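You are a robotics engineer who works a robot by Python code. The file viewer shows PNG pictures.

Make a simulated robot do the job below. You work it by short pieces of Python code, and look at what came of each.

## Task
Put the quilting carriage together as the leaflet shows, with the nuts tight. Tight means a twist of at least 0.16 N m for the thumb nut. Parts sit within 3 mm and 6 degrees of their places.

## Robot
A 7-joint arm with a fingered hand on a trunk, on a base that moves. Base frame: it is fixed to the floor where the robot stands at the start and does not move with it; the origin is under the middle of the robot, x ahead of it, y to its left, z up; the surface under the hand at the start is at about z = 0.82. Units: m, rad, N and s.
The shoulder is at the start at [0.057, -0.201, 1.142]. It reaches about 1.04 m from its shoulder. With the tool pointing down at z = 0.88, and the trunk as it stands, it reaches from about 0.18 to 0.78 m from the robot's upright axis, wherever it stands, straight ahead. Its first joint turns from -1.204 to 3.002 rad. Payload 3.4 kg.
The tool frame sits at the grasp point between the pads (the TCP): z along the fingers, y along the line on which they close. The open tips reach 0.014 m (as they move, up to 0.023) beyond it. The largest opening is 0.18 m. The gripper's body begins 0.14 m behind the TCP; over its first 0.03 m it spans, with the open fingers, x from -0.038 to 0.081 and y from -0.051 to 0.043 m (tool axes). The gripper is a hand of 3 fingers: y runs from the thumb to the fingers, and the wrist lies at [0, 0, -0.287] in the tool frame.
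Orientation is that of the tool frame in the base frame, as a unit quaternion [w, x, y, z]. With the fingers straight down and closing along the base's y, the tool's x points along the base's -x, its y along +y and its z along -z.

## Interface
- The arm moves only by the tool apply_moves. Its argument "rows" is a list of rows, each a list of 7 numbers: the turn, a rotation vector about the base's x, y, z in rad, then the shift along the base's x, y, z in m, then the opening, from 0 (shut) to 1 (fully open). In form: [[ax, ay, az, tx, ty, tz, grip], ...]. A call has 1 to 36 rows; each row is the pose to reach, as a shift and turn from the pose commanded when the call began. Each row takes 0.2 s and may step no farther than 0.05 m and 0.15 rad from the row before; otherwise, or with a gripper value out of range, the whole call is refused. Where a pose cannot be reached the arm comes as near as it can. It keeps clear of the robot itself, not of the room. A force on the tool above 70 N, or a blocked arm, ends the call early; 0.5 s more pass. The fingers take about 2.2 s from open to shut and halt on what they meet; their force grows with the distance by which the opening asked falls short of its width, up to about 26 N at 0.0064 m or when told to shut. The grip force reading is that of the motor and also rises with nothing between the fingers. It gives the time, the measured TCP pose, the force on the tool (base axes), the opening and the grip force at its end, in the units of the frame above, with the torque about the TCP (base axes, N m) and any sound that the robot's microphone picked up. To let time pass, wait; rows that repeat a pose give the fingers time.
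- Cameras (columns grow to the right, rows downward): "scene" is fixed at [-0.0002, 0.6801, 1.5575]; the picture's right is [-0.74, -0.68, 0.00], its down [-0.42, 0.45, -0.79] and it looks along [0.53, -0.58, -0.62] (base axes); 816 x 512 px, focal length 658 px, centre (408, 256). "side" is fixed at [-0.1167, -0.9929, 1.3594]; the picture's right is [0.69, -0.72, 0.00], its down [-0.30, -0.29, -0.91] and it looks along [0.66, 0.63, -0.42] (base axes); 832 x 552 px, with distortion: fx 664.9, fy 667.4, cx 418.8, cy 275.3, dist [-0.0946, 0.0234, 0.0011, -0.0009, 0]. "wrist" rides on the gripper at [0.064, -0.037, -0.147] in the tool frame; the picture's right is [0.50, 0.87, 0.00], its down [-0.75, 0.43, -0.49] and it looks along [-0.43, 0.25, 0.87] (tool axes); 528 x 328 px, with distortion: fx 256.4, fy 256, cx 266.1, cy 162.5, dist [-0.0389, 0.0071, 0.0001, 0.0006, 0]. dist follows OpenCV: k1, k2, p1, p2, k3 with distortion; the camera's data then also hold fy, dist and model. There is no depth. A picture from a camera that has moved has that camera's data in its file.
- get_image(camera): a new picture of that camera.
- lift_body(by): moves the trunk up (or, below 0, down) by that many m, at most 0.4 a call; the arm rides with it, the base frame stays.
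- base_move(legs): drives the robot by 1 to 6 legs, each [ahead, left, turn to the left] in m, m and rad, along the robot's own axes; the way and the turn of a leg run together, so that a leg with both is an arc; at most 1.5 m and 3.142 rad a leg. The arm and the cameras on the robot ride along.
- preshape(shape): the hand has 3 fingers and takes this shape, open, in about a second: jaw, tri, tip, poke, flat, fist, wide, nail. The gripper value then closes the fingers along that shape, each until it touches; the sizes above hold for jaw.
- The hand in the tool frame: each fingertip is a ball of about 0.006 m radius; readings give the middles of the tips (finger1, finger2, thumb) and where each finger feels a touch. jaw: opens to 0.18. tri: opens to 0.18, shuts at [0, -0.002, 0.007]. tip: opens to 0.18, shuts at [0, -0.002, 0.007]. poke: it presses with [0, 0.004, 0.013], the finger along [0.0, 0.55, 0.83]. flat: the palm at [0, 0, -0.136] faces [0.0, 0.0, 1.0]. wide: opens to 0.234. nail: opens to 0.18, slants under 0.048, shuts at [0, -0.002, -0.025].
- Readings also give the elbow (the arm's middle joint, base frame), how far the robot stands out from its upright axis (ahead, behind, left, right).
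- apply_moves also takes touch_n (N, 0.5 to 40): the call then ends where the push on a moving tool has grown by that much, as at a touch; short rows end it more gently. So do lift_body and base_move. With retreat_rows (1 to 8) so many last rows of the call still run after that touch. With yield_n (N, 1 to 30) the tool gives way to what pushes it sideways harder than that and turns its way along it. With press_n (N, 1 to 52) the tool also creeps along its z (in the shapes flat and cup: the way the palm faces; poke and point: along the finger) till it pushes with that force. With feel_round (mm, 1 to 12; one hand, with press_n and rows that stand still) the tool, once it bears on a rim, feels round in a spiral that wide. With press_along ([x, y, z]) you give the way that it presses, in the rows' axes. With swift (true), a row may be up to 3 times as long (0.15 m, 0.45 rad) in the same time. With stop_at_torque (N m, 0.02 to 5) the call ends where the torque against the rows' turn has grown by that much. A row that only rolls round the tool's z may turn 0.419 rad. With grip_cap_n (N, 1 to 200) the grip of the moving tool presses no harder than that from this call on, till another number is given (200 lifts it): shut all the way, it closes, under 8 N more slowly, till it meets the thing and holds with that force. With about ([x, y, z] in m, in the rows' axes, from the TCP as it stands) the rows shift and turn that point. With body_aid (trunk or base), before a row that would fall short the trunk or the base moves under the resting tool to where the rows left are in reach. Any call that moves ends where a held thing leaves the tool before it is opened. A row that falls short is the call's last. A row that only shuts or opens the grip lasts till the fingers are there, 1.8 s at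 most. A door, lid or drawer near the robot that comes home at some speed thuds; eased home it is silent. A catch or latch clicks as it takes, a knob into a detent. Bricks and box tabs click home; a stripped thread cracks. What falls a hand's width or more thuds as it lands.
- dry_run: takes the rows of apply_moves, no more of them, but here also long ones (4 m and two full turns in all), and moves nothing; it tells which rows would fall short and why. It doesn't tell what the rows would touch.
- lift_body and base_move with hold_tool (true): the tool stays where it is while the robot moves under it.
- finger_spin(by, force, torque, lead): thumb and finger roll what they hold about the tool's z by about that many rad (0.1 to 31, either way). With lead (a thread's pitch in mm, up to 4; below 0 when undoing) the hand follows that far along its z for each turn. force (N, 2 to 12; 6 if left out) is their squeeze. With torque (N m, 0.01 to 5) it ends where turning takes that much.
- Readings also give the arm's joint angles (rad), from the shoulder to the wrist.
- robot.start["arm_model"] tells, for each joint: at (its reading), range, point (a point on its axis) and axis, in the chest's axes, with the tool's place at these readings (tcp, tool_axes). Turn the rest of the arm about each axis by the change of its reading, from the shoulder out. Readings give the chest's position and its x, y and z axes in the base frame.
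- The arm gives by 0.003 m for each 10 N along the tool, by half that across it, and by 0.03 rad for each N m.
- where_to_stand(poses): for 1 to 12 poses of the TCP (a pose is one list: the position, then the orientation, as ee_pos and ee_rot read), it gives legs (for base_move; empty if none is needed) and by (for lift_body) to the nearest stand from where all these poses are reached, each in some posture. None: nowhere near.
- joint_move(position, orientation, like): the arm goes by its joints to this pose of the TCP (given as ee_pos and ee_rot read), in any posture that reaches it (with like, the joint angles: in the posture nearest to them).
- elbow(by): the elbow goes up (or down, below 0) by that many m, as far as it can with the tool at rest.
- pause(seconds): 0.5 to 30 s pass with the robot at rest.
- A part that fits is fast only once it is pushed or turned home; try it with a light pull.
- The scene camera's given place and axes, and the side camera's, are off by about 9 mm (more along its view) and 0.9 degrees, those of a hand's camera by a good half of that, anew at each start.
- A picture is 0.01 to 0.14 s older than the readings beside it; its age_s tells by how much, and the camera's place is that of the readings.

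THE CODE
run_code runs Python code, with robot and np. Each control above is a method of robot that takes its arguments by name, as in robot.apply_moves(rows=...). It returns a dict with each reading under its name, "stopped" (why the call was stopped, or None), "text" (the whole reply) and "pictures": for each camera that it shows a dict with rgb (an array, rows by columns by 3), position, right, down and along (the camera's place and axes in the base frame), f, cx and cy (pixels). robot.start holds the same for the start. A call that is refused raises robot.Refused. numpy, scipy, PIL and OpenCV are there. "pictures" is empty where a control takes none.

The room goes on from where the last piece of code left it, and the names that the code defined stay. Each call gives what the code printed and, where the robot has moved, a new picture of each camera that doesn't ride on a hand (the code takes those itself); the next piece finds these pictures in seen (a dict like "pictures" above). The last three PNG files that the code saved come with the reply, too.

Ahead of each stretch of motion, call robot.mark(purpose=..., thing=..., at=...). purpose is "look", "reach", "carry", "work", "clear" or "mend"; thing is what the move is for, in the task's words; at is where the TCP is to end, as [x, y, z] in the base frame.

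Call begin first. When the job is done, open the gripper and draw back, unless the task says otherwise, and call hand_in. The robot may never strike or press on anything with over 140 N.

Request:
begin()

```text
The code runs in /workdir/runs/start0.
t: 0.0
ee_pos: [0.5657, -0.162, 1.1325]
ee_rot: [-0.001, 0.0, 1.0, 0.0]
force: [0.3, 0.0, 0.0]
wrist_torque: [0.01, 0.01, 0.0]
opening: 0.18
grip_force: 0.1
shape: jaw
fingertips: [[0.0836, 0.0478, 0.0068], [-0.0835, 0.0482, 0.0074], [0.0003, -0.0961, 0.0067]]
joint angles: [2.063, 0.642, -1.398, 1.353, -1.351, 2.012, 2.356]
elbow: [0.3605, -0.4048, 1.2624]
trunk travel left (down, up): [-0.25, 0.292]
robot x, y, heading: [-0.0036, 0.0032, 0.005]
stands out: [0.669, 0.255, 0.238, 0.49]
chest position: [0.0419, -0.0036, 1.1421]
chest axes: [[0.9918, 0.0005, -0.1275], [0.0, 1.0, 0.004], [0.1275, -0.004, 0.9918]]
at 0 s; pictures: scene, side
```

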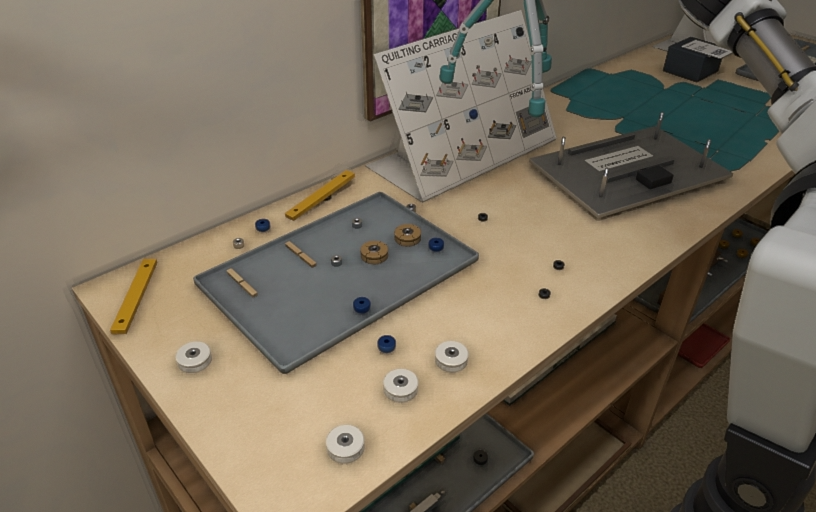

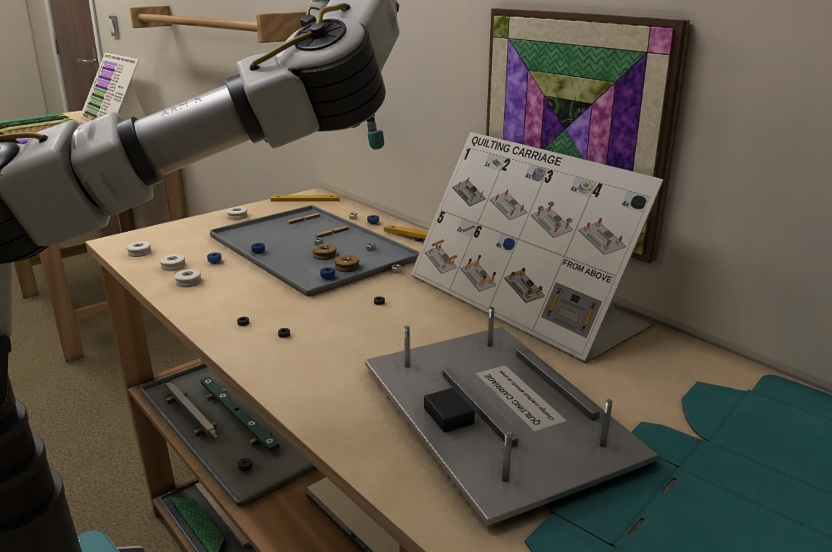

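```python
from PIL import Image
import cv2
print(robot.start.keys())
print(robot.start['text'])
print(robot.start['arm_model'])
w=robot.get_image(camera='wrist')
print(w.keys())
for k,v in w['pictures'].items():
    print(k,{a:b for a,b in v.items() if a!='rgb'})
def save(a,name,s=1,box=None):
    im=Image.fromarray(a)
    if box: im=im.crop(box)
    im=im.resize((int(im.width*s),int(im.height*s)),Image.LANCZOS)
    im.save(name)
P0=robot.start['pictures']
save(w['pictures']['wrist']['rgb'],'w.png',2.5)
save(P0['side']['rgb'],'s.png',4.5,(400,120,680,370))
save(P0['scene']['rgb'],'c.png',5,(360,0,570,210))
```

```text
dict_keys(['stopped', 'text', 't', 'ee_pos', 'ee_rot', 'force', 'wrist_torque', 'opening', 'grip_force', 'shape', 'fingertips', 'joint angles', 'elbow', 'trunk travel left (down, up)', 'robot x, y, heading', 'stands out', 'chest position', 'chest axes', 'pictures', 'arm_model'])
t: 0.0
ee_pos: [0.5657, -0.162, 1.1325]
ee_rot: [-0.001, 0.0, 1.0, 0.0]
force: [0.3, 0.0, 0.0]
wrist_torque: [0.01, 0.01, 0.0]
opening: 0.18
grip_force: 0.1
shape: jaw
fingertips: [[0.0836, 0.0478, 0.0068], [-0.0835, 0.0482, 0.0074], [0.0003, -0.0961, 0.0067]]
joint angles: [2.063, 0.642, -1.398, 1.353, -1.351, 2.012, 2.356]
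elbow: [0.3605, -0.4048, 1.2624]
trunk travel left (down, up): [-0.25, 0.292]
robot x, y, heading: [-0.0036, 0.0032, 0.005]
stands out: [0.669, 0.255, 0.238, 0.49]
chest position: [0.0419, -0.0036, 1.1421]
chest axes: [[0.9918, 0.0005, -0.1275], [0.0, 1.0, 0.004], [0.1275, -0.004, 0.9918]]
{'at': [2.06385, 0.6428, -1.39818, 1.35298, -1.35123, 2.01202, 2.35532], 'range': [[-1.15192, 2.96706], [-0.40143, 2.56563], [-2.56563, 2.56563], [0.03491, 2.51327], [-2.86234, 2.86234], [-2.00713, 2.00713], [-3.00197, 3.00197]], 'point': [[0.0154, -0.1215, 0.0007], [0.0153, -0.1964, 0.001], [0.0965, -0.2655, 0.0453], [0.3, -0.4012, 0.1625], [0.3849, -0.3525, 0.2287], [0.4783, -0.1505, 0.3435], [0.4855, -0.1509, 0.289]], 'axis': [[-0.0005, -1.0, 0.004], [0.4768, -0.0037, -0.879], [0.7033, -0.5983, 0.384], [-0.5603, -0.134, 0.8174], [0.5792, 0.6421, 0.5023], [-0.6999, 0.7075, -0.0973], [0.1305, -0.0072, -0.9914]], 'slides': [False, False, False, False, False, False, False], 'tcp': [0.5158, -0.1525, 0.0588], 'tool_axes': [[-0.9914, -0.0001, -0.1305], [0.0008, 1.0, -0.0072], [0.1305, -0.0072, -0.9914]]}
dict_keys(['stopped', 'text', 'taken', 'pictures'])
wrist {'position': array([ 0.501 , -0.1997,  1.2795]), 'right': array([-0.5009,  0.8655,  0.0012]), 'down': array([0.7536, 0.4356, 0.4924]), 'along': array([ 0.4256,  0.2475, -0.8703]), 'f': 256.4, 'cx': 266.1, 'cy': 162.5, 'fy': 256.0, 'dist': array([-0.0389,  0.0071,  0.0001,  0.0006,  0.    ]), 'model': 'radial', 'age_s': 0.031}
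at 0 s; pictures: w.png, s.png, c.png
```

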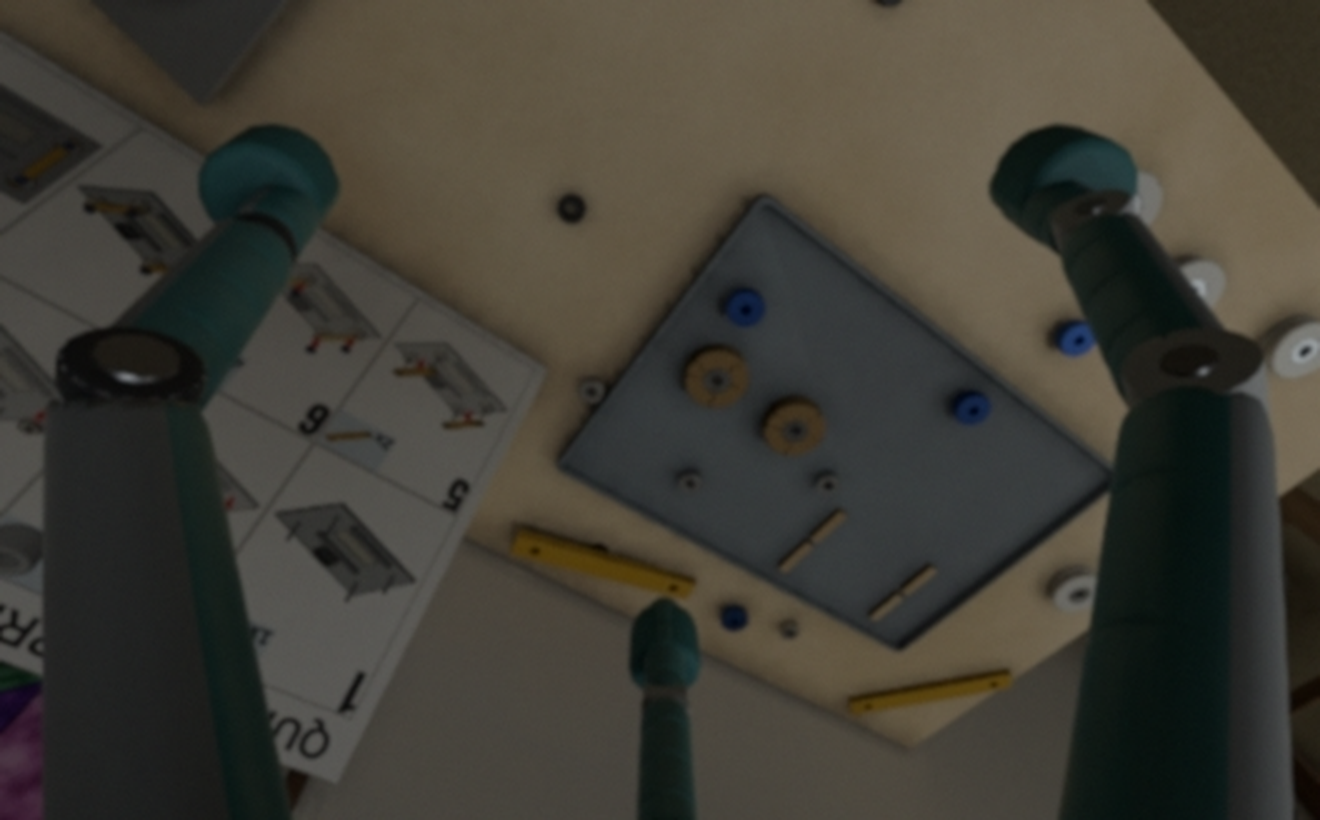

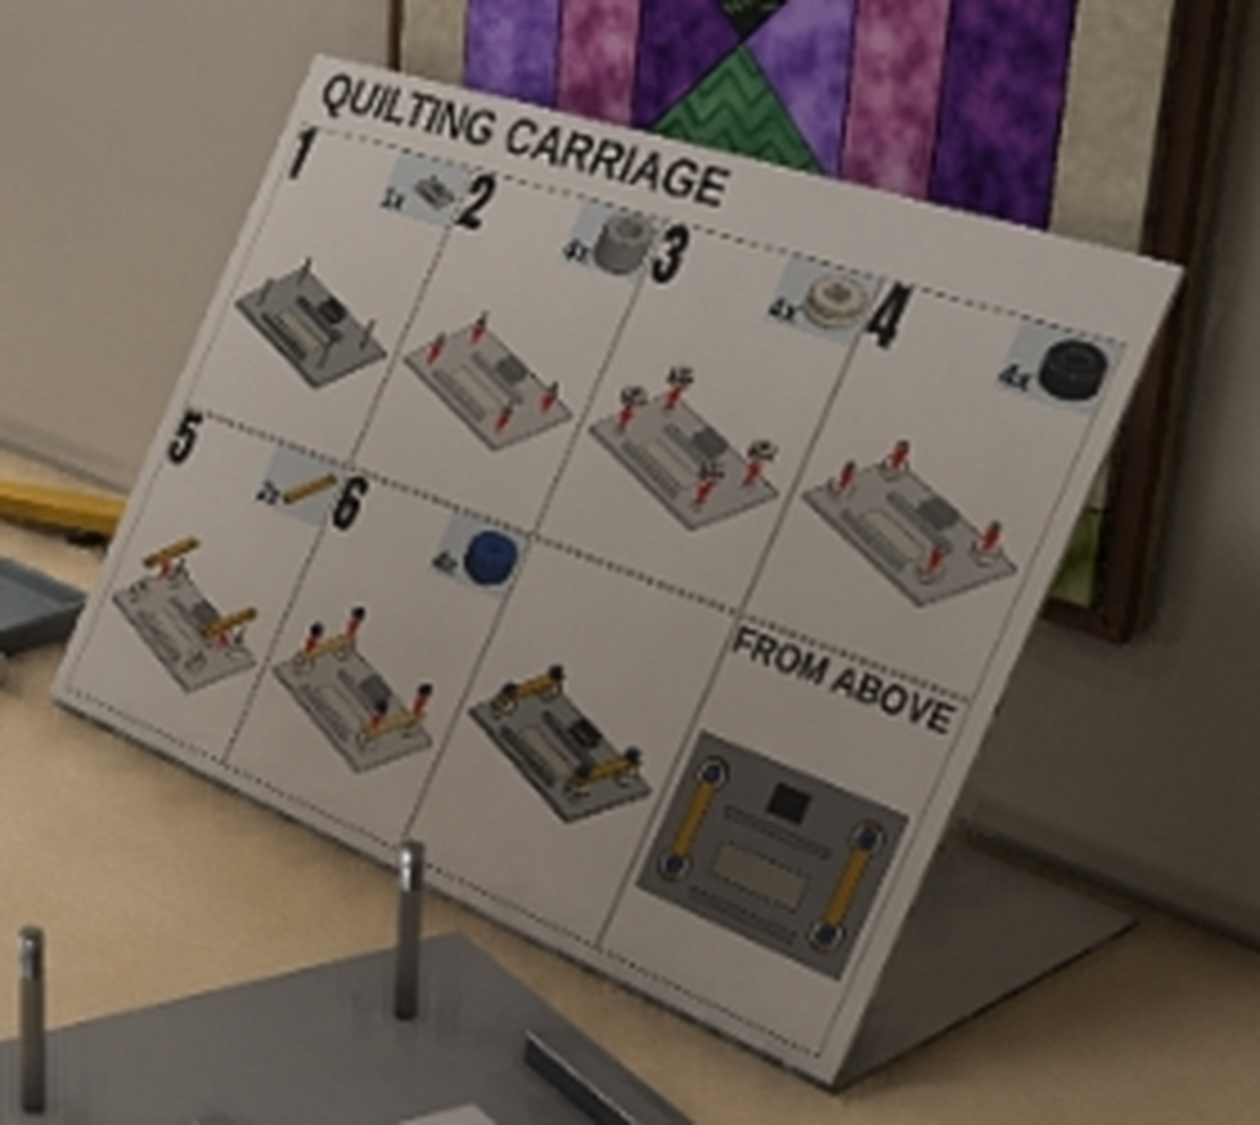

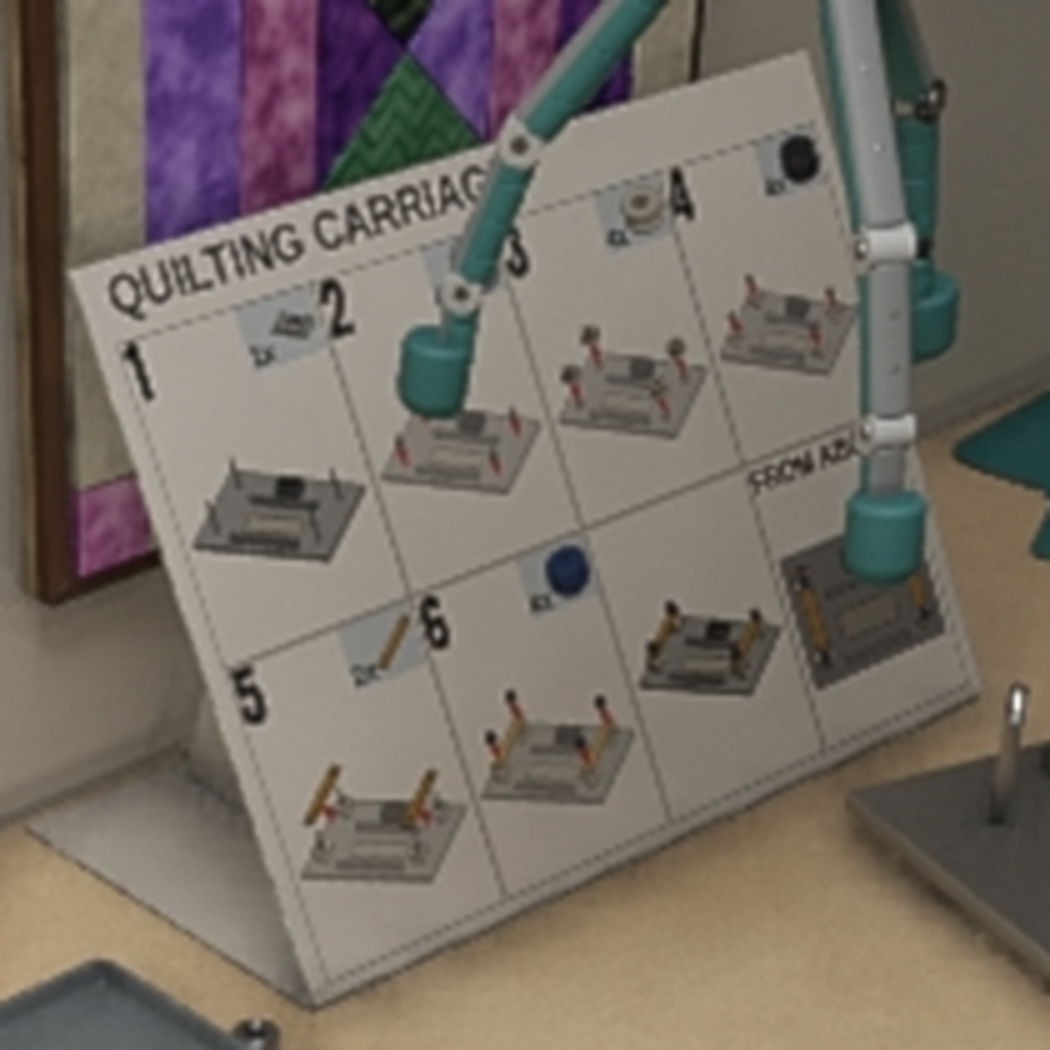

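```python
save(P0['scene']['rgb'],'c.png',4,(190,150,500,330))
save(P0['side']['rgb'],'s.png',4.5,(200,180,480,350))
save(P0['side']['rgb'],'s2.png',4,(350,290,680,540))
for k in P0: print(k,{a:b for a,b in P0[k].items() if a!='rgb'})
```

```text
scene {'position': array([-2.0000e-04,  6.8010e-01,  1.5575e+00]), 'right': array([-0.7355, -0.6775,  0.    ]), 'down': array([-0.4186,  0.4544, -0.7863]), 'along': array([ 0.5327, -0.5783, -0.6179]), 'f': 658.2, 'cx': 408.0, 'cy': 256.0, 'age_s': 0.073}
wrist {'position': array([ 0.501 , -0.1997,  1.2795]), 'right': array([-0.5009,  0.8655,  0.0012]), 'down': array([0.7536, 0.4356, 0.4924]), 'along': array([ 0.4256,  0.2475, -0.8703]), 'f': 256.4, 'cx': 266.1, 'cy': 162.5, 'fy': 256.0, 'dist': array([-0.0389,  0.0071,  0.0001,  0.0006,  0.    ]), 'model': 'radial', 'age_s': 0.031}
side {'position': array([-0.1167, -0.9929,  1.3594]), 'right': array([ 0.6903, -0.7236,  0.    ]), 'down': array([-0.301 , -0.2872, -0.9094]), 'along': array([ 0.658 ,  0.6277, -0.416 ]), 'f': 664.9, 'cx': 418.8, 'cy': 275.3, 'fy': 667.4, 'dist': array([-0.0946,  0.0234,  0.0011, -0.0009,  0.    ]), 'model': 'radial', 'age_s': 0.066}
at 0 s; pictures: c.png, s.png, s2.png
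```

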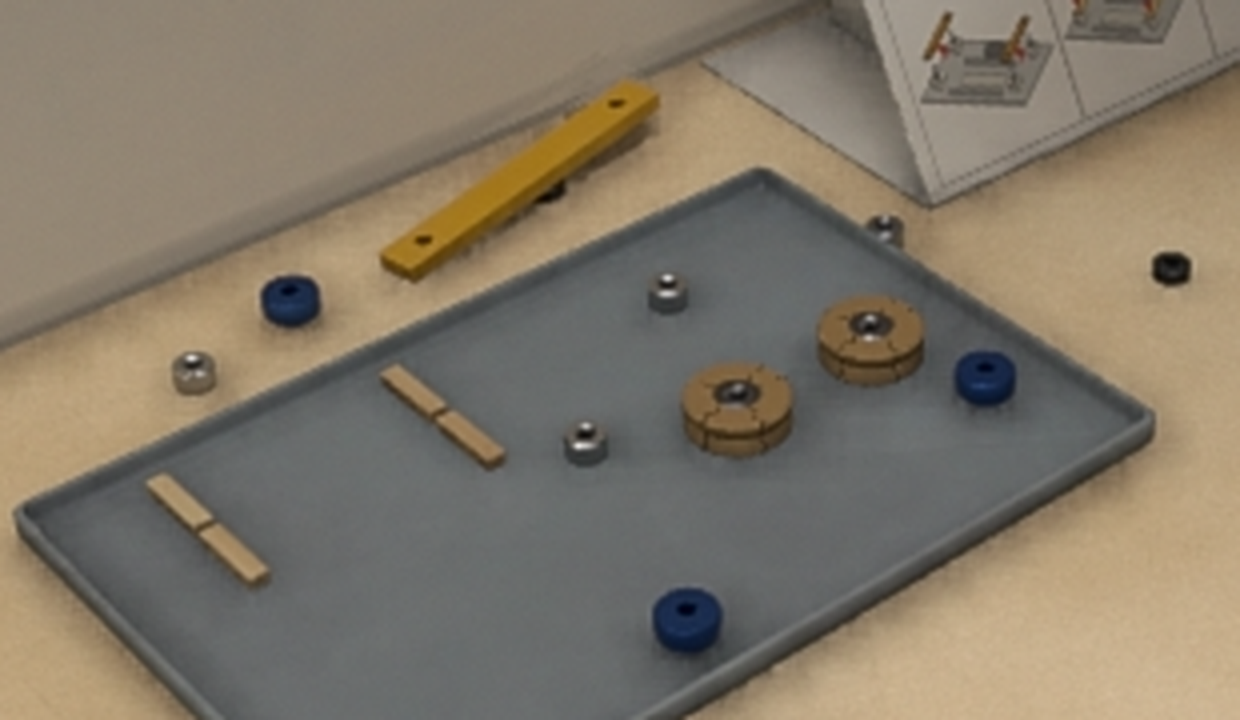

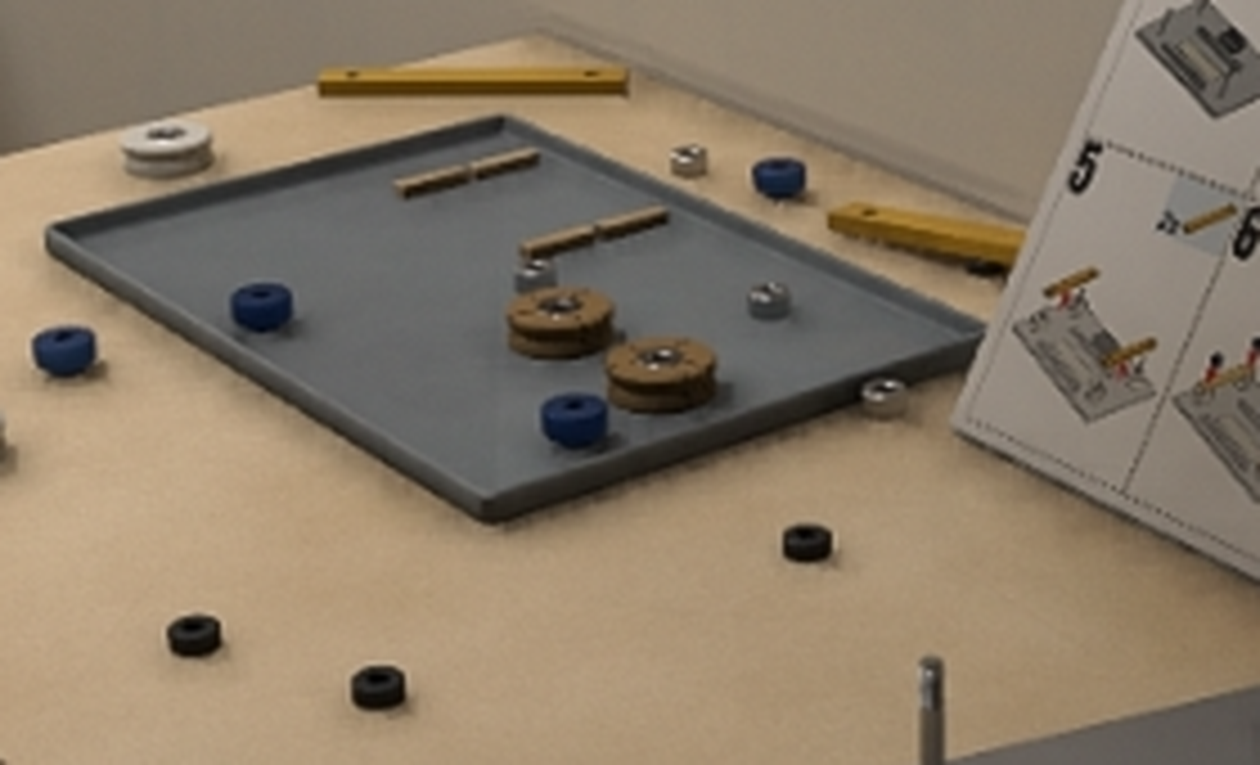

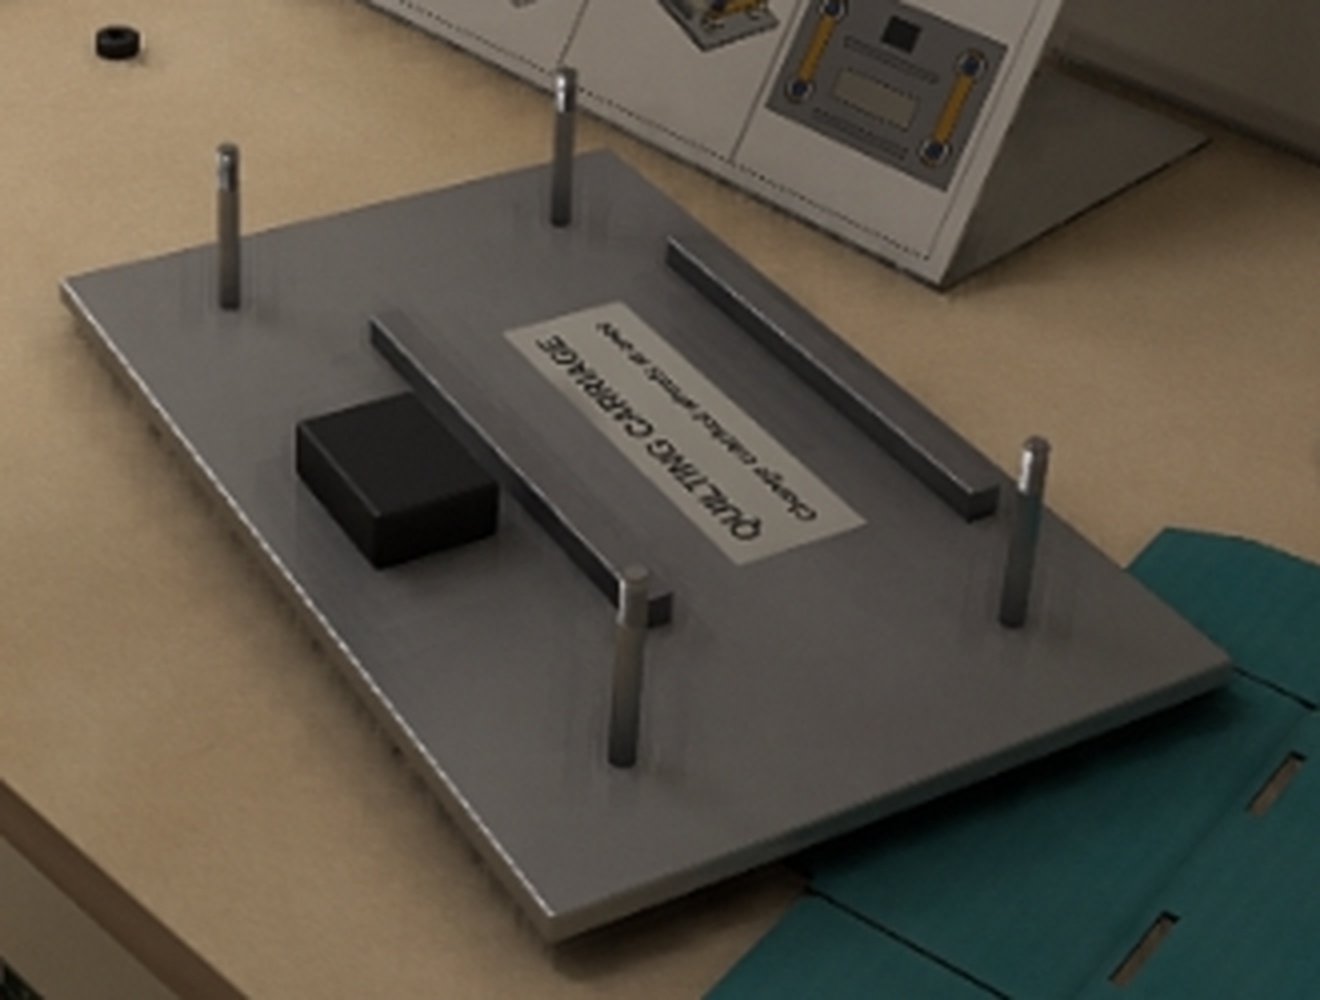

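```python
from scipy.spatial.transform import Rotation as Rot
from scipy.optimize import least_squares
from PIL import ImageDraw
def camR(c): 
    R=np.array([c['right'],c['down'],c['along']],float)
    u,s,vt=np.linalg.svd(R); return u@vt
def proj(c,P):
    P=np.atleast_2d(np.array(P,float))
    q=(P-c['position'])@camR(c).T
    x=q[:,0]/q[:,2]; y=q[:,1]/q[:,2]
    d=c.get('dist',np.zeros(5)); r2=x*x+y*y
    k=1+d[0]*r2+d[1]*r2**2+d[4]*r2**3
    xd=x*k+2*d[2]*x*y+d[3]*(r2+2*x*x); yd=y*k+d[2]*(r2+2*y*y)+2*d[3]*x*y
    return np.c_[c['f']*xd+c['cx'],c.get('fy',c['f'])*yd+c['cy']]
def ray(c,uv):
    K=np.array([[c['f'],0,c['cx']],[0,c.get('fy',c['f']),c['cy']],[0,0,1]])
    p=cv2.undistortPointsIter(np.array(uv,float).reshape(-1,1,2),K,np.array(c.get('dist',np.zeros(5)),float),None,None,(3,50,1e-10)).reshape(-1,2)
    d=np.c_[p,np.ones(len(p))]@camR(c)
    return d/np.linalg.norm(d,axis=1)[:,None]
def onz(c,uv,z):
    d=ray(c,uv); t=(z-c['position'][2])/d[:,2]
    return (c['position']+d*t[:,None]).squeeze()
def tri(obs):
    A=np.zeros((3,3));b=np.zeros(3)
    for c,uv in obs:
        d=ray(c,uv)[0];M=np.eye(3)-np.outer(d,d);A+=M;b+=M@c['position']
    p=np.linalg.solve(A,b)
    return p,[np.round(proj(c,p)[0]-uv,1) for c,uv in obs]
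def tiles(rgb,pts,name,r=14,s=10,cols=5,gain=1.0,marks=None):
    n=len(pts);rows=(n+cols-1)//cols;W=2*r*s
    out=Image.new('RGB',(min(cols,n)*W,rows*W))
    a=np.clip(rgb.astype(float)*gain,0,255).astype(np.uint8)
    for i,(k,p) in enumerate(pts.items()):
        # continuous coords: pixel i spans [i,i+1]
        M=np.array([[1/s,0,p[0]-r+0.5/s-0.5],[0,1/s,p[1]-r+0.5/s-0.5]])
        t=cv2.warpAffine(a,M,(W,W),flags=cv2.INTER_CUBIC|cv2.WARP_INVERSE_MAP)
        t=Image.fromarray(t);d=ImageDraw.Draw(t)
        d.text((3,3),f"{k} {p[0]:.1f},{p[1]:.1f}",fill=(255,0,0))
        d.line([(W/2-4,W/2),(W/2+4,W/2)],fill=(255,0,0));d.line([(W/2,W/2-4),(W/2,W/2+4)],fill=(255,0,0))
        if marks is not None:
            for m in marks:
                x=(m[0]-p[0]+r)*s;y=(m[1]-p[1]+r)*s
                if 0<=x<W and 0<=y<W: d.ellipse([x-1,y-1,x+1,y+1],fill=(0,255,0))
        out.paste(t,((i%cols)*W,(i//cols)*W))
    out.save(name)
SC={'S1':(411.2,206.5),'S2':(356.8,221),'S3':(336.3,258),'S4':(238.5,241),'K1':(482.8,216),'K2':(558.5,263.5),'K3':(544.5,292),
'N1':(436.2,242.2),'N2':(361.7,302.2),'N3':(386.6,341),'N4':(262.5,222.7),'W1':(452,352),'W2':(400.5,381),'W3':(345,439.5),'W4':(193.5,353),
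'B1':(407.7,231.3),'B2':(374.3,248.4),'Y1a':(344,175.8),'Y1b':(296,210),'Y2a':(149,265),'Y2b':(121.5,321.5),
'T1':(563.5,137.5),'T2':(605.7,170),'T3':(709,140.5),'T4':(661.5,114)}
SD={'S1':(396.3,266.5),'S2':(371,245),'S3':(319,239.3),'S4':(353,213.8),'K1':(379.3,298.7),'K2':(284,330.7),'K3':(243.2,319.4),
'N1':(327.7,269.8),'N2':(258,245.2),'N3':(214.3,255),'N4':(373,217),'W1':(188,274),'W2':(173,259),'W3':(139,245),'W4':(237,210),
'B1':(347,259.3),'B2':(324.6,247.8),'Y1b':(393.2,226.8),'Y2a':(331.6,196.3),'Y2b':(278,196.5),
'T1':(491.3,308.2),'T2':(406.8,327),'T3':(508.3,433.5),'T4':(609,400.7)}
tiles(P0['scene']['rgb'],SC,'c.png',r=12,s=9,cols=6)
tiles(P0['side']['rgb'],SD,'s.png',r=12,s=9,cols=6)
for k in SD:
    p,e=tri([(P0['scene'],SC[k]),(P0['side'],SD[k])]);print(k,p.round(4),e)
```

```text
S1 [ 0.7308 -0.1241  0.8258] [array([0.4, 1.1]), array([ 0.6, -1. ])]
S2 [ 0.7675 -0.0108  0.8306] [array([0.6, 1.6]), array([ 0.8, -1.3])]
S3 [0.7104 0.094  0.8317] [array([0.8, 1.9]), array([ 0.9, -1.4])]
S4 [0.8833 0.179  0.8269] [array([1. , 2.4]), array([ 1. , -1.7])]
K1 [ 0.6113 -0.2002  0.8223] [array([0.1, 0.2]), array([ 0.1, -0.2])]
K2 [ 0.4212 -0.1731  0.8228] [array([0.1, 0.2]), array([ 0.1, -0.1])]
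K3 [ 0.3961 -0.0906  0.823 ] [array([0.2, 0.4]), array([ 0.3, -0.3])]
N1 [ 0.6094 -0.0582  0.8367] [array([0.3, 0.6]), array([ 0.4, -0.5])]
N2 [0.5898 0.1484 0.8375] [array([0.8, 1.6]), array([ 0.8, -1.1])]
N3 [0.5031 0.18   0.8323] [array([0.9, 1.6]), array([ 0.9, -1. ])]
N4 [0.892  0.1167 0.8316] [array([0.9, 2.3]), array([ 1. , -1.7])]
W1 [0.4153 0.1301 0.8332] [array([0.7, 1.1]), array([ 0.7, -0.7])]
W2 [0.4329 0.2237 0.8323] [array([1. , 1.7]), array([ 1., -1.])]
W3 [0.4171 0.3468 0.8338] [array([1.1, 1.9]), array([ 1. , -0.9])]
W4 [0.6946 0.3953 0.8332] [array([1.4, 3. ]), array([ 1.2, -1.6])]
B1 [ 0.6689 -0.0466  0.8374] [array([0.4, 1. ]), array([ 0.5, -0.8])]
B2 [0.6765 0.0332 0.8379] [array([0.5, 1.2]), array([ 0.6, -1. ])]
Y1b [0.885  0.0416 0.8273] [array([0.7, 1.9]), array([ 0.8, -1.5])]
Y2a [0.9395 0.3279 0.8265] [array([1.3, 3.2]), array([ 1.1, -2. ])]
Y2b [0.8429 0.4322 0.8259] [array([1.6, 3.6]), array([ 1.2, -2. ])]
T1 [ 0.6025 -0.4575  0.8974] [array([-0.1, -0.3]), array([-0.2,  0.3])]
T2 [ 0.4736 -0.4043  0.8952] [array([-0.5, -1. ]), array([-0.9,  1.2])]
T3 [ 0.375  -0.6573  0.897 ] [array([-0.8, -1.5]), array([-1.8,  2.6])]
T4 [ 0.5055 -0.7084  0.8969] [array([-0.6, -1.7]), array([-1.8,  2.9])]
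at 0 s; pictures: c.png, s.png
```

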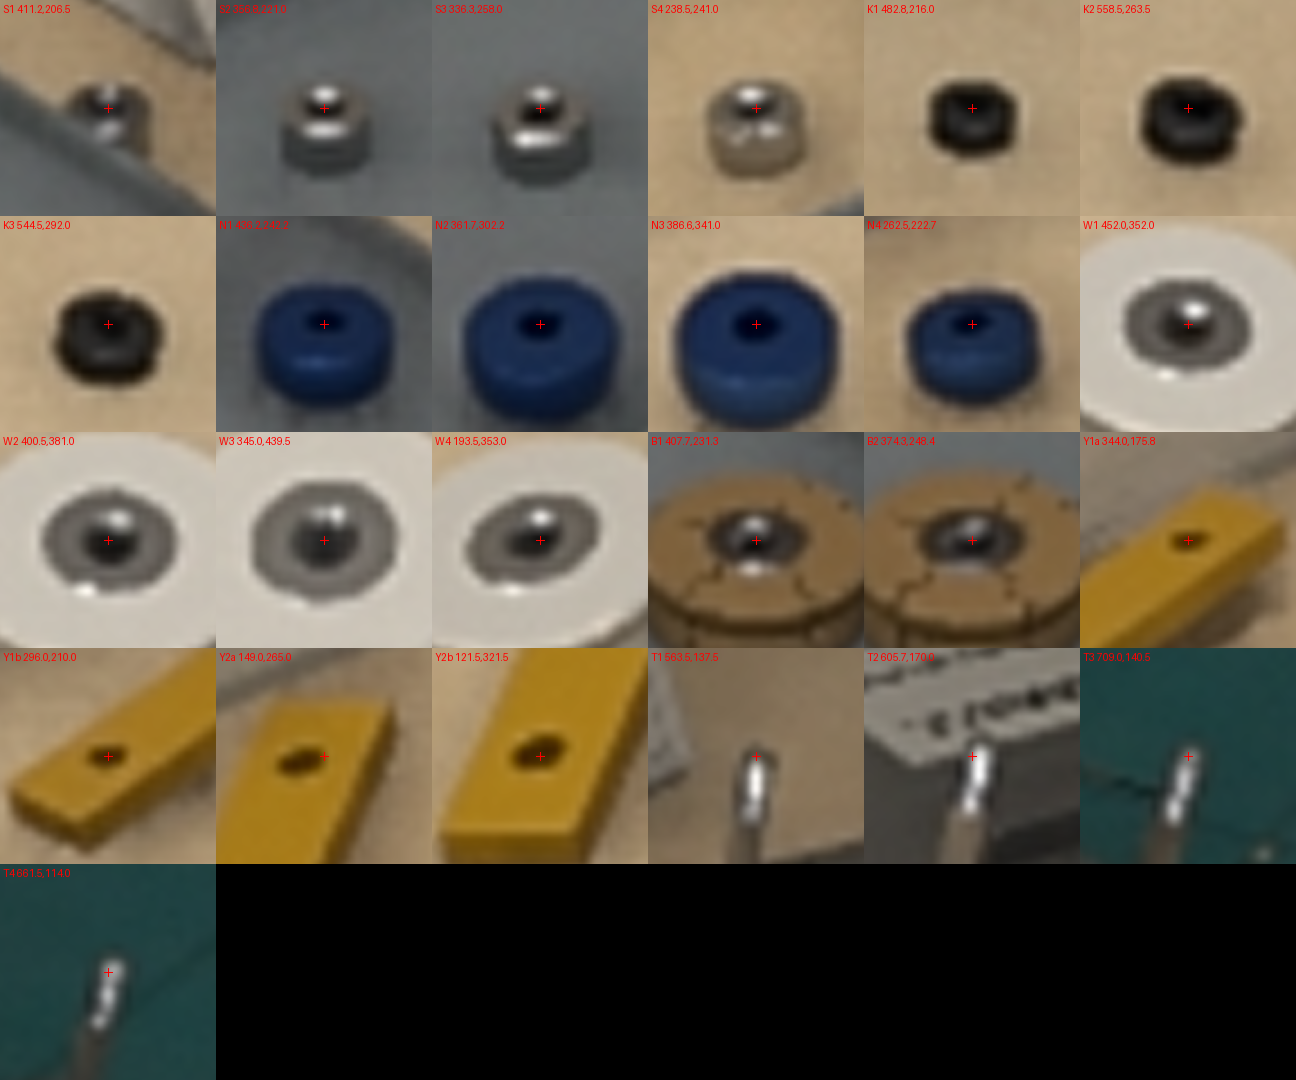

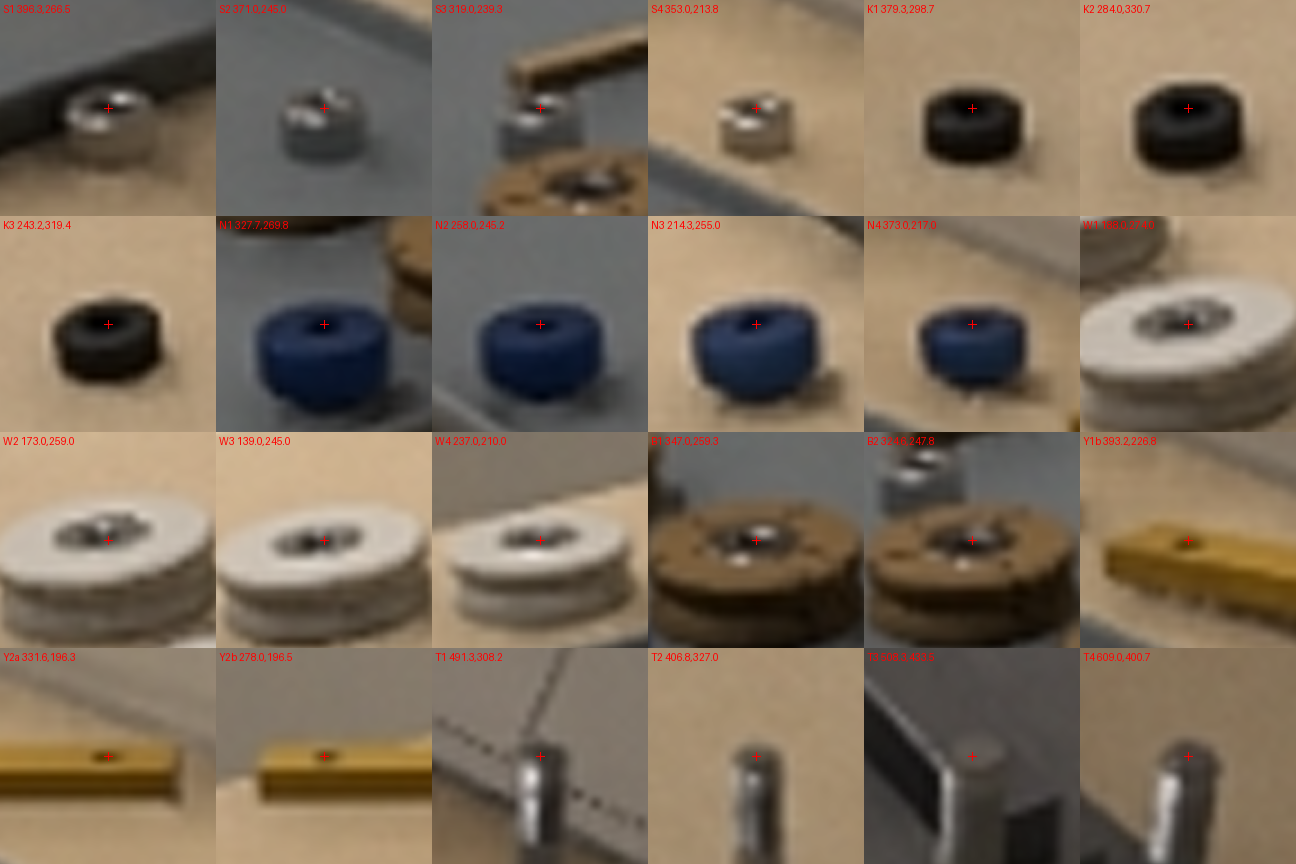

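```python
def Rq(q): return Rot.from_quat([q[1],q[2],q[3],q[0]]).as_matrix()
def qR(R):
    q=Rot.from_matrix(R).as_quat(); return np.array([q[3],q[0],q[1],q[2]])
st=robot.start
R0=Rq(st['ee_rot']);tips=np.array(st['fingertips'])@R0.T+st['ee_pos']
print(tips, st['ee_pos'],st['ee_rot'])
ims=[]
for cam in ['scene','side','wrist']:
    uv=proj(P0[cam],tips);print(cam,uv)
    tiles(P0[cam]['rgb'],{f'{cam}{i}':uv[i] for i in range(3)},cam+'.png',r=40,s=5,cols=3,gain=1.5)
a=[np.array(Image.open(c+'.png')) for c in ['scene','side','wrist']]
Image.fromarray(np.vstack(a)).save('a.png')
import os
for c in ['scene','side','wrist']: os.remove(c+'.png')
PT={k:tri([(P0['scene'],SC[k]),(P0['side'],SD[k])])[0] for k in SD}
WR={k:proj(P0['wrist'],PT[k])[0] for k in PT}
WR={k:v for k,v in WR.items() if 0<v[0]<528 and 0<v[1]<328}
tiles(P0['wrist']['rgb'],WR,'w.png',r=12,s=9,cols=6,gain=1.8)
w2=robot.get_image(camera='wrist')['pictures']['wrist']
print(np.abs(w2['rgb'].astype(float)-w['pictures']['wrist']['rgb']).mean())
```

```text
[[ 0.48208657 -0.1142      1.12586721]
 [ 0.64918503 -0.1138      1.12493301]
 [ 0.5653866  -0.2581      1.12580061]] [0.5657, -0.162, 1.1325] [-0.001, 0.0, 1.0, 0.0]
scene [[530.82060519 106.36408745]
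 [444.98179613  76.46049787]
 [538.17532214  64.17030974]]
side [[278.07314371 135.61098952]
 [357.21666231 120.21507367]
 [378.78060863 140.84324996]]
wrist [[409.36785214  72.11912491]
 [266.03813977 247.50419563]
 [123.60032553  72.2915908 ]]
1.5351591371027347
at 0 s; pictures: a.png, w.png
```

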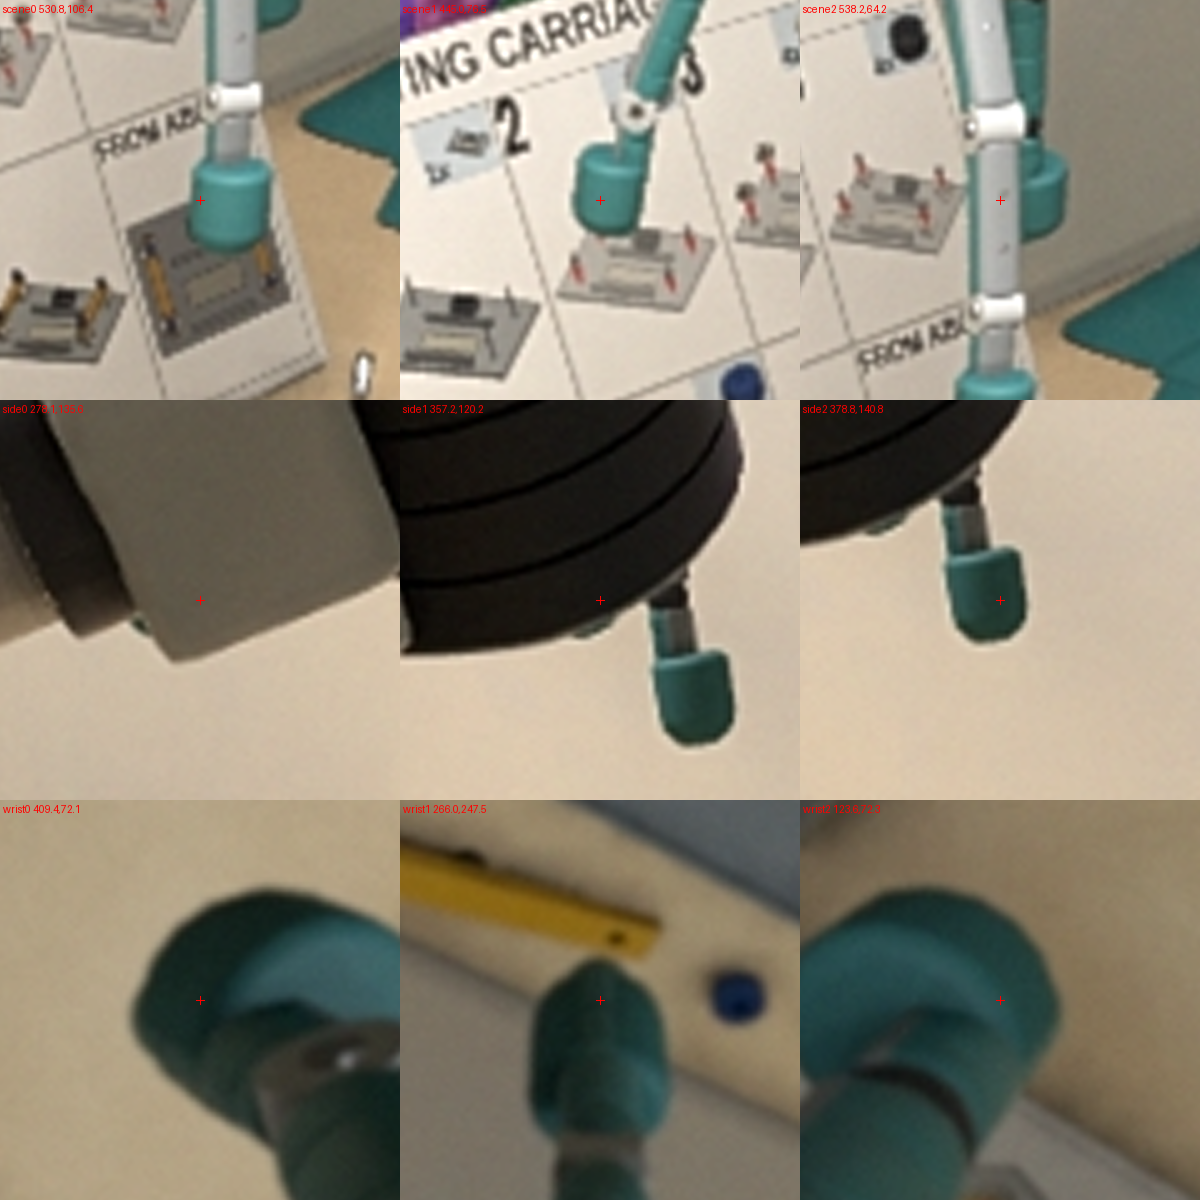

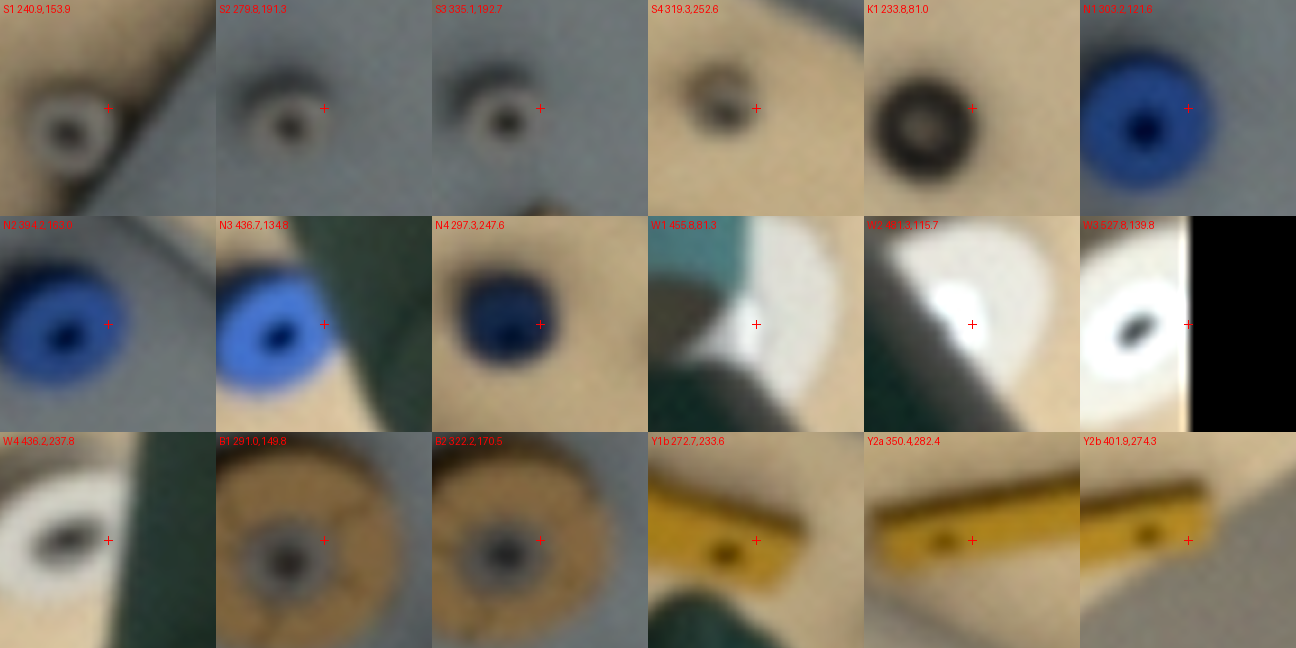

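```python
SC.update({'S1':(411.2,206.3),'S2':(356.8,220.8),'S4':(238.3,240.8),'K1':(482.8,215.7),'K2':(558.8,263.4),'N1':(436.2,242),'N2':(361.6,302.3),'N3':(386.6,341.1),'N4':(262.4,222.7),'W2':(400.7,381),'W3':(345,439.6),'W4':(192.7,352.9),'B1':(407.7,231.2),'B2':(374.3,248.3),'Y2a':(146.5,265.6),'Y2b':(121.3,321),'T2':(606,169.6),'T3':(709.2,140.3),'T4':(661.5,113.5)})
SD.update({'S1':(396.5,266.5),'S2':(370.8,245),'S4':(353,213.9),'K1':(379.3,298.4),'K2':(284,330.2),'K3':(243.1,319.1),'N1':(327.6,270),'N2':(258.1,245.3),'N3':(214.2,255),'W1':(187.5,273.4),'W2':(172.3,258),'W3':(138.2,245.1),'W4':(236.9,209.7),'B1':(347,259.4),'B2':(324.6,248),'Y1b':(393.2,227.1),'Y2a':(331.4,196.3)})
W0={'S1':(236.5,156.7),'S2':(276.0,193.4),'S3':(331.4,194.3),'S4':(316.0,253.0),'K1':(228.5,83.4),'N1':(298.4,124.0),'N2':(389.3,164.6),'N3':(431.7,136.2),'N4':(294.0,248.8),'W3':(522.0,140.5),'W4':(431.8,237.8),'B1':(287.0,152.5),'B2':(318.4,172.2),'Y1b':(269.3,235.2),'Y2a':(347.3,282.6),'Y2b':(397.3,273.9),'Y1a':(213.6,220.4)}
OBS=[('scene',P0['scene'],SC,0.3),('side',P0['side'],SD,0.3),('wrist',P0['wrist'],W0,0.35)]
PT['Y1a']=tri([(P0['scene'],SC['Y1a']),(P0['wrist'],W0['Y1a'])])[0]
SAME=[['W1','W2','W3','W4'],['K1','K2','K3'],['N3','N4'],['N1','N2'],['S1','S4'],['S2','S3'],['B1','B2'],['Y2a','Y2b'],['T1','T2','T3','T4']]
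CAL={k:np.zeros(6) for k in ['scene','side','wrist']}
PRI=[]  # (name, axis, value, sigma)
def fix(name,c,x=None):
    x=CAL[name] if x is None else x
    R=camR(c);R2=Rot.from_rotvec(x[:3]).as_matrix()@R
    d={k:v for k,v in c.items()};d['position']=np.array(c['position'])+R.T@x[3:];d['right'],d['down'],d['along']=R2
    return d
EXTRA=[]
def BA(verbose=True):
    keys=list(PT);cams=list(CAL)
    x0=np.r_[np.concatenate([CAL[c] for c in cams]),np.concatenate([PT[k] for k in keys])]
    sig={'scene':np.r_[[0.009]*3,0.005,0.005,0.008],'side':np.r_[[0.009]*3,0.005,0.005,0.008],'wrist':np.r_[[0.005]*3,0.003,0.003,0.004]}
    def un(x): return {c:x[6*i:6*i+6] for i,c in enumerate(cams)},dict(zip(keys,x[18:].reshape(-1,3)))
    def f(x):
        C,P=un(x);r=[C[c]/sig[c] for c in cams]
        for n,c,o,s in OBS:
            ks=list(o);r.append(((proj(fix(n,c,C[n]),[P[k] for k in ks])-np.array([o[k] for k in ks]))/s).ravel())
        for g in SAME:
            z=np.array([P[k][2] for k in g]);r.append((z-z.mean())/0.0002)
        for k,a,v,s in PRI: r.append([(P[k][a]-v)/s])
        for e in EXTRA: r.append(np.atleast_1d(e(C,P)))
        return np.concatenate(r)
    s=least_squares(f,x0,x_scale=0.001,loss='soft_l1',f_scale=2)
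    C,P=un(s.x);CAL.update(C);PT.update(P)
    cov=np.linalg.pinv(s.jac.T@s.jac);sd=np.sqrt(np.diag(cov));SDV=dict(zip(keys,sd[18:].reshape(-1,3)))
    if verbose:
        for i,c in enumerate(cams): print(c,(CAL[c]*1000).round(1),(sd[6*i:6*i+6]*1000).round(1))
        for n,c,o,sg in OBS:
            ks=list(o);e=proj(fix(n,c),[PT[k] for k in ks])-np.array([o[k] for k in ks]);j=np.abs(e).max(1).argmax();print(n,len(ks),'rms',np.sqrt((e**2).mean()).round(2),ks[j],e[j].round(1))
    return SDV
SDV=BA()
for k in PT: print(k,PT[k].round(4),(SDV[k]*1000).round(1))
cs=fix('scene',P0['scene']);cd=fix('side',P0['side'])
zt=PT['K1'][2]-0.008
print('front',onz(cs,[(370,508),(560,352),(760,190)],zt).round(3))
print('back',onz(cs,[(73,287),(365,163),(670,38)],zt).round(3))
print('left',onz(cs,[(235,510)],zt).round(3))
print('tray',onz(cs,[(195,279),(380,193),(478,254),(284,368)],zt+0.012).round(3))
for a,b in [((422,201),(412,276)),((556,139),(586,361)),((374,54),(470.5,132)),((521.5,10),(663,179))]: print('leaf',tri([(cs,a),(cd,b)]))
for a,b in [((530,159),(502,327)),((599,215),(365.5,360)),((731,173),(488,519))]: print('plate',tri([(cs,a),(cd,b)]))
for a,b in [('T1','T2'),('T2','T3'),('T3','T4'),('T4','T1'),('Y1a','Y1b'),('Y2a','Y2b')]: print(a,b,np.linalg.norm(PT[a]-PT[b]).round(4),np.degrees(np.arctan2(*(PT[a]-PT[b])[[1,0]])).round(1))
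```

```text
scene [-2.2  2.3  9.8 -2.5 -1.9  0.9] [2.4 2.8 2.1 3.9 3.9 6. ]
side [-9.6 -4.7  4.3 -0.2  3.   1.3] [1.4 3.  1.9 3.7 3.4 5.7]
wrist [ 9.3 -9.7 -2.3  0.3 -0.3 -1.5] [2.6 3.3 2.7 2.6 2.5 3.2]
scene 25 rms 0.16 T2 [ 0.2 -0.7]
side 24 rms 0.13 S2 [ 0.1 -0.4]
wrist 17 rms 0.16 K1 [0.2 0.4]
S1 [ 0.7395 -0.1229  0.8315] [3.6 3.2 3.8]
S2 [ 0.7753 -0.009   0.8365] [3.8 3.4 3.8]
S3 [0.7179 0.0957 0.8366] [3.6 3.5 3.8]
S4 [0.8915 0.1814 0.8316] [4.4 4.  3.8]
K1 [ 0.6193 -0.1999  0.8282] [3.2 3.  3.7]
K2 [ 0.4284 -0.1735  0.8283] [2.9 2.8 3.7]
K3 [ 0.4031 -0.091   0.8282] [2.9 2.8 3.7]
N1 [ 0.617  -0.0576  0.8418] [3.2 3.  3.7]
N2 [0.597  0.1492 0.8418] [3.3 3.4 3.7]
N3 [0.5094 0.1804 0.837 ] [3.2 3.4 3.8]
N4 [0.9002 0.1193 0.837 ] [4.4 3.8 3.8]
W1 [0.4213 0.1304 0.8387] [3.  3.2 3.8]
W2 [0.438  0.2241 0.8386] [3.2 3.5 3.8]
W3 [0.422  0.3466 0.8386] [3.3 3.9 3.8]
W4 [0.7009 0.3973 0.8386] [4.  4.4 3.8]
B1 [ 0.6767 -0.0451  0.8426] [3.4 3.1 3.7]
B2 [0.6838 0.0345 0.8427] [3.4 3.3 3.7]
Y1b [0.8937 0.0438 0.8322] [4.3 3.7 3.9]
Y2a [0.9492 0.3341 0.8307] [4.9 4.6 3.9]
Y2b [0.8504 0.4339 0.8308] [4.6 4.8 3.9]
T1 [ 0.612  -0.4562  0.902 ] [3.3 3.3 3.6]
T2 [ 0.4815 -0.4046  0.9018] [3.  3.1 3.6]
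T3 [ 0.3836 -0.6576  0.902 ] [3.2 3.7 3.6]
T4 [ 0.5162 -0.7082  0.9021] [3.5 3.9 3.6]
Y1a [ 0.9058 -0.0957  0.8441] [4.5 3.5 4. ]
front [[ 0.337  0.385  0.82 ]
 [ 0.311  0.002  0.82 ]
 [ 0.262 -0.686  0.82 ]]
back [[ 1.     0.445  0.82 ]
 [ 0.943 -0.191  0.82 ]
 [ 0.809 -1.407  0.82 ]]
left [0.454 0.499 0.82 ]
tray [[ 0.854  0.297  0.832]
 [ 0.818 -0.114  0.832]
 [ 0.547 -0.092  0.832]
 [ 0.584  0.32   0.832]]
leaf (array([ 0.74489898, -0.16153032,  0.82173503]), [array([0.2, 0.5]), array([ 0.3, -0.5])])
leaf (array([ 0.69736733, -0.57907741,  0.82210832]), [array([-0.2, -0.5]), array([-0.4,  0.7])])
leaf (array([ 0.89100698, -0.17751475,  1.08551779]), [array([-0. , -0.1]), array([-0. ,  0.1])])
leaf (array([ 0.8438272 , -0.5958027 ,  1.08496242]), [array([-0. , -0.5]), array([-0.3,  0.6])])
plate (array([ 0.6729619 , -0.43450836,  0.8370552 ]), [array([-0.1, -0.4]), array([-0.3,  0.4])])
plate (array([ 0.45080057, -0.34799008,  0.83561491]), [array([-0.1, -0.1]), array([-0.1,  0.2])])
plate (array([ 0.32529946, -0.6809985 ,  0.83575785]), [array([0.5, 0.8]), array([ 1.1, -1.4])])
T1 T2 0.1404 -21.6
T2 T3 0.2713 68.8
T3 T4 0.1419 159.1
T4 T1 0.2696 -110.8
Y1a Y1b 0.1405 -85.0
Y2a Y2b 0.1405 -45.3
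at 0 s; pictures: none, as the robot has not moved
```

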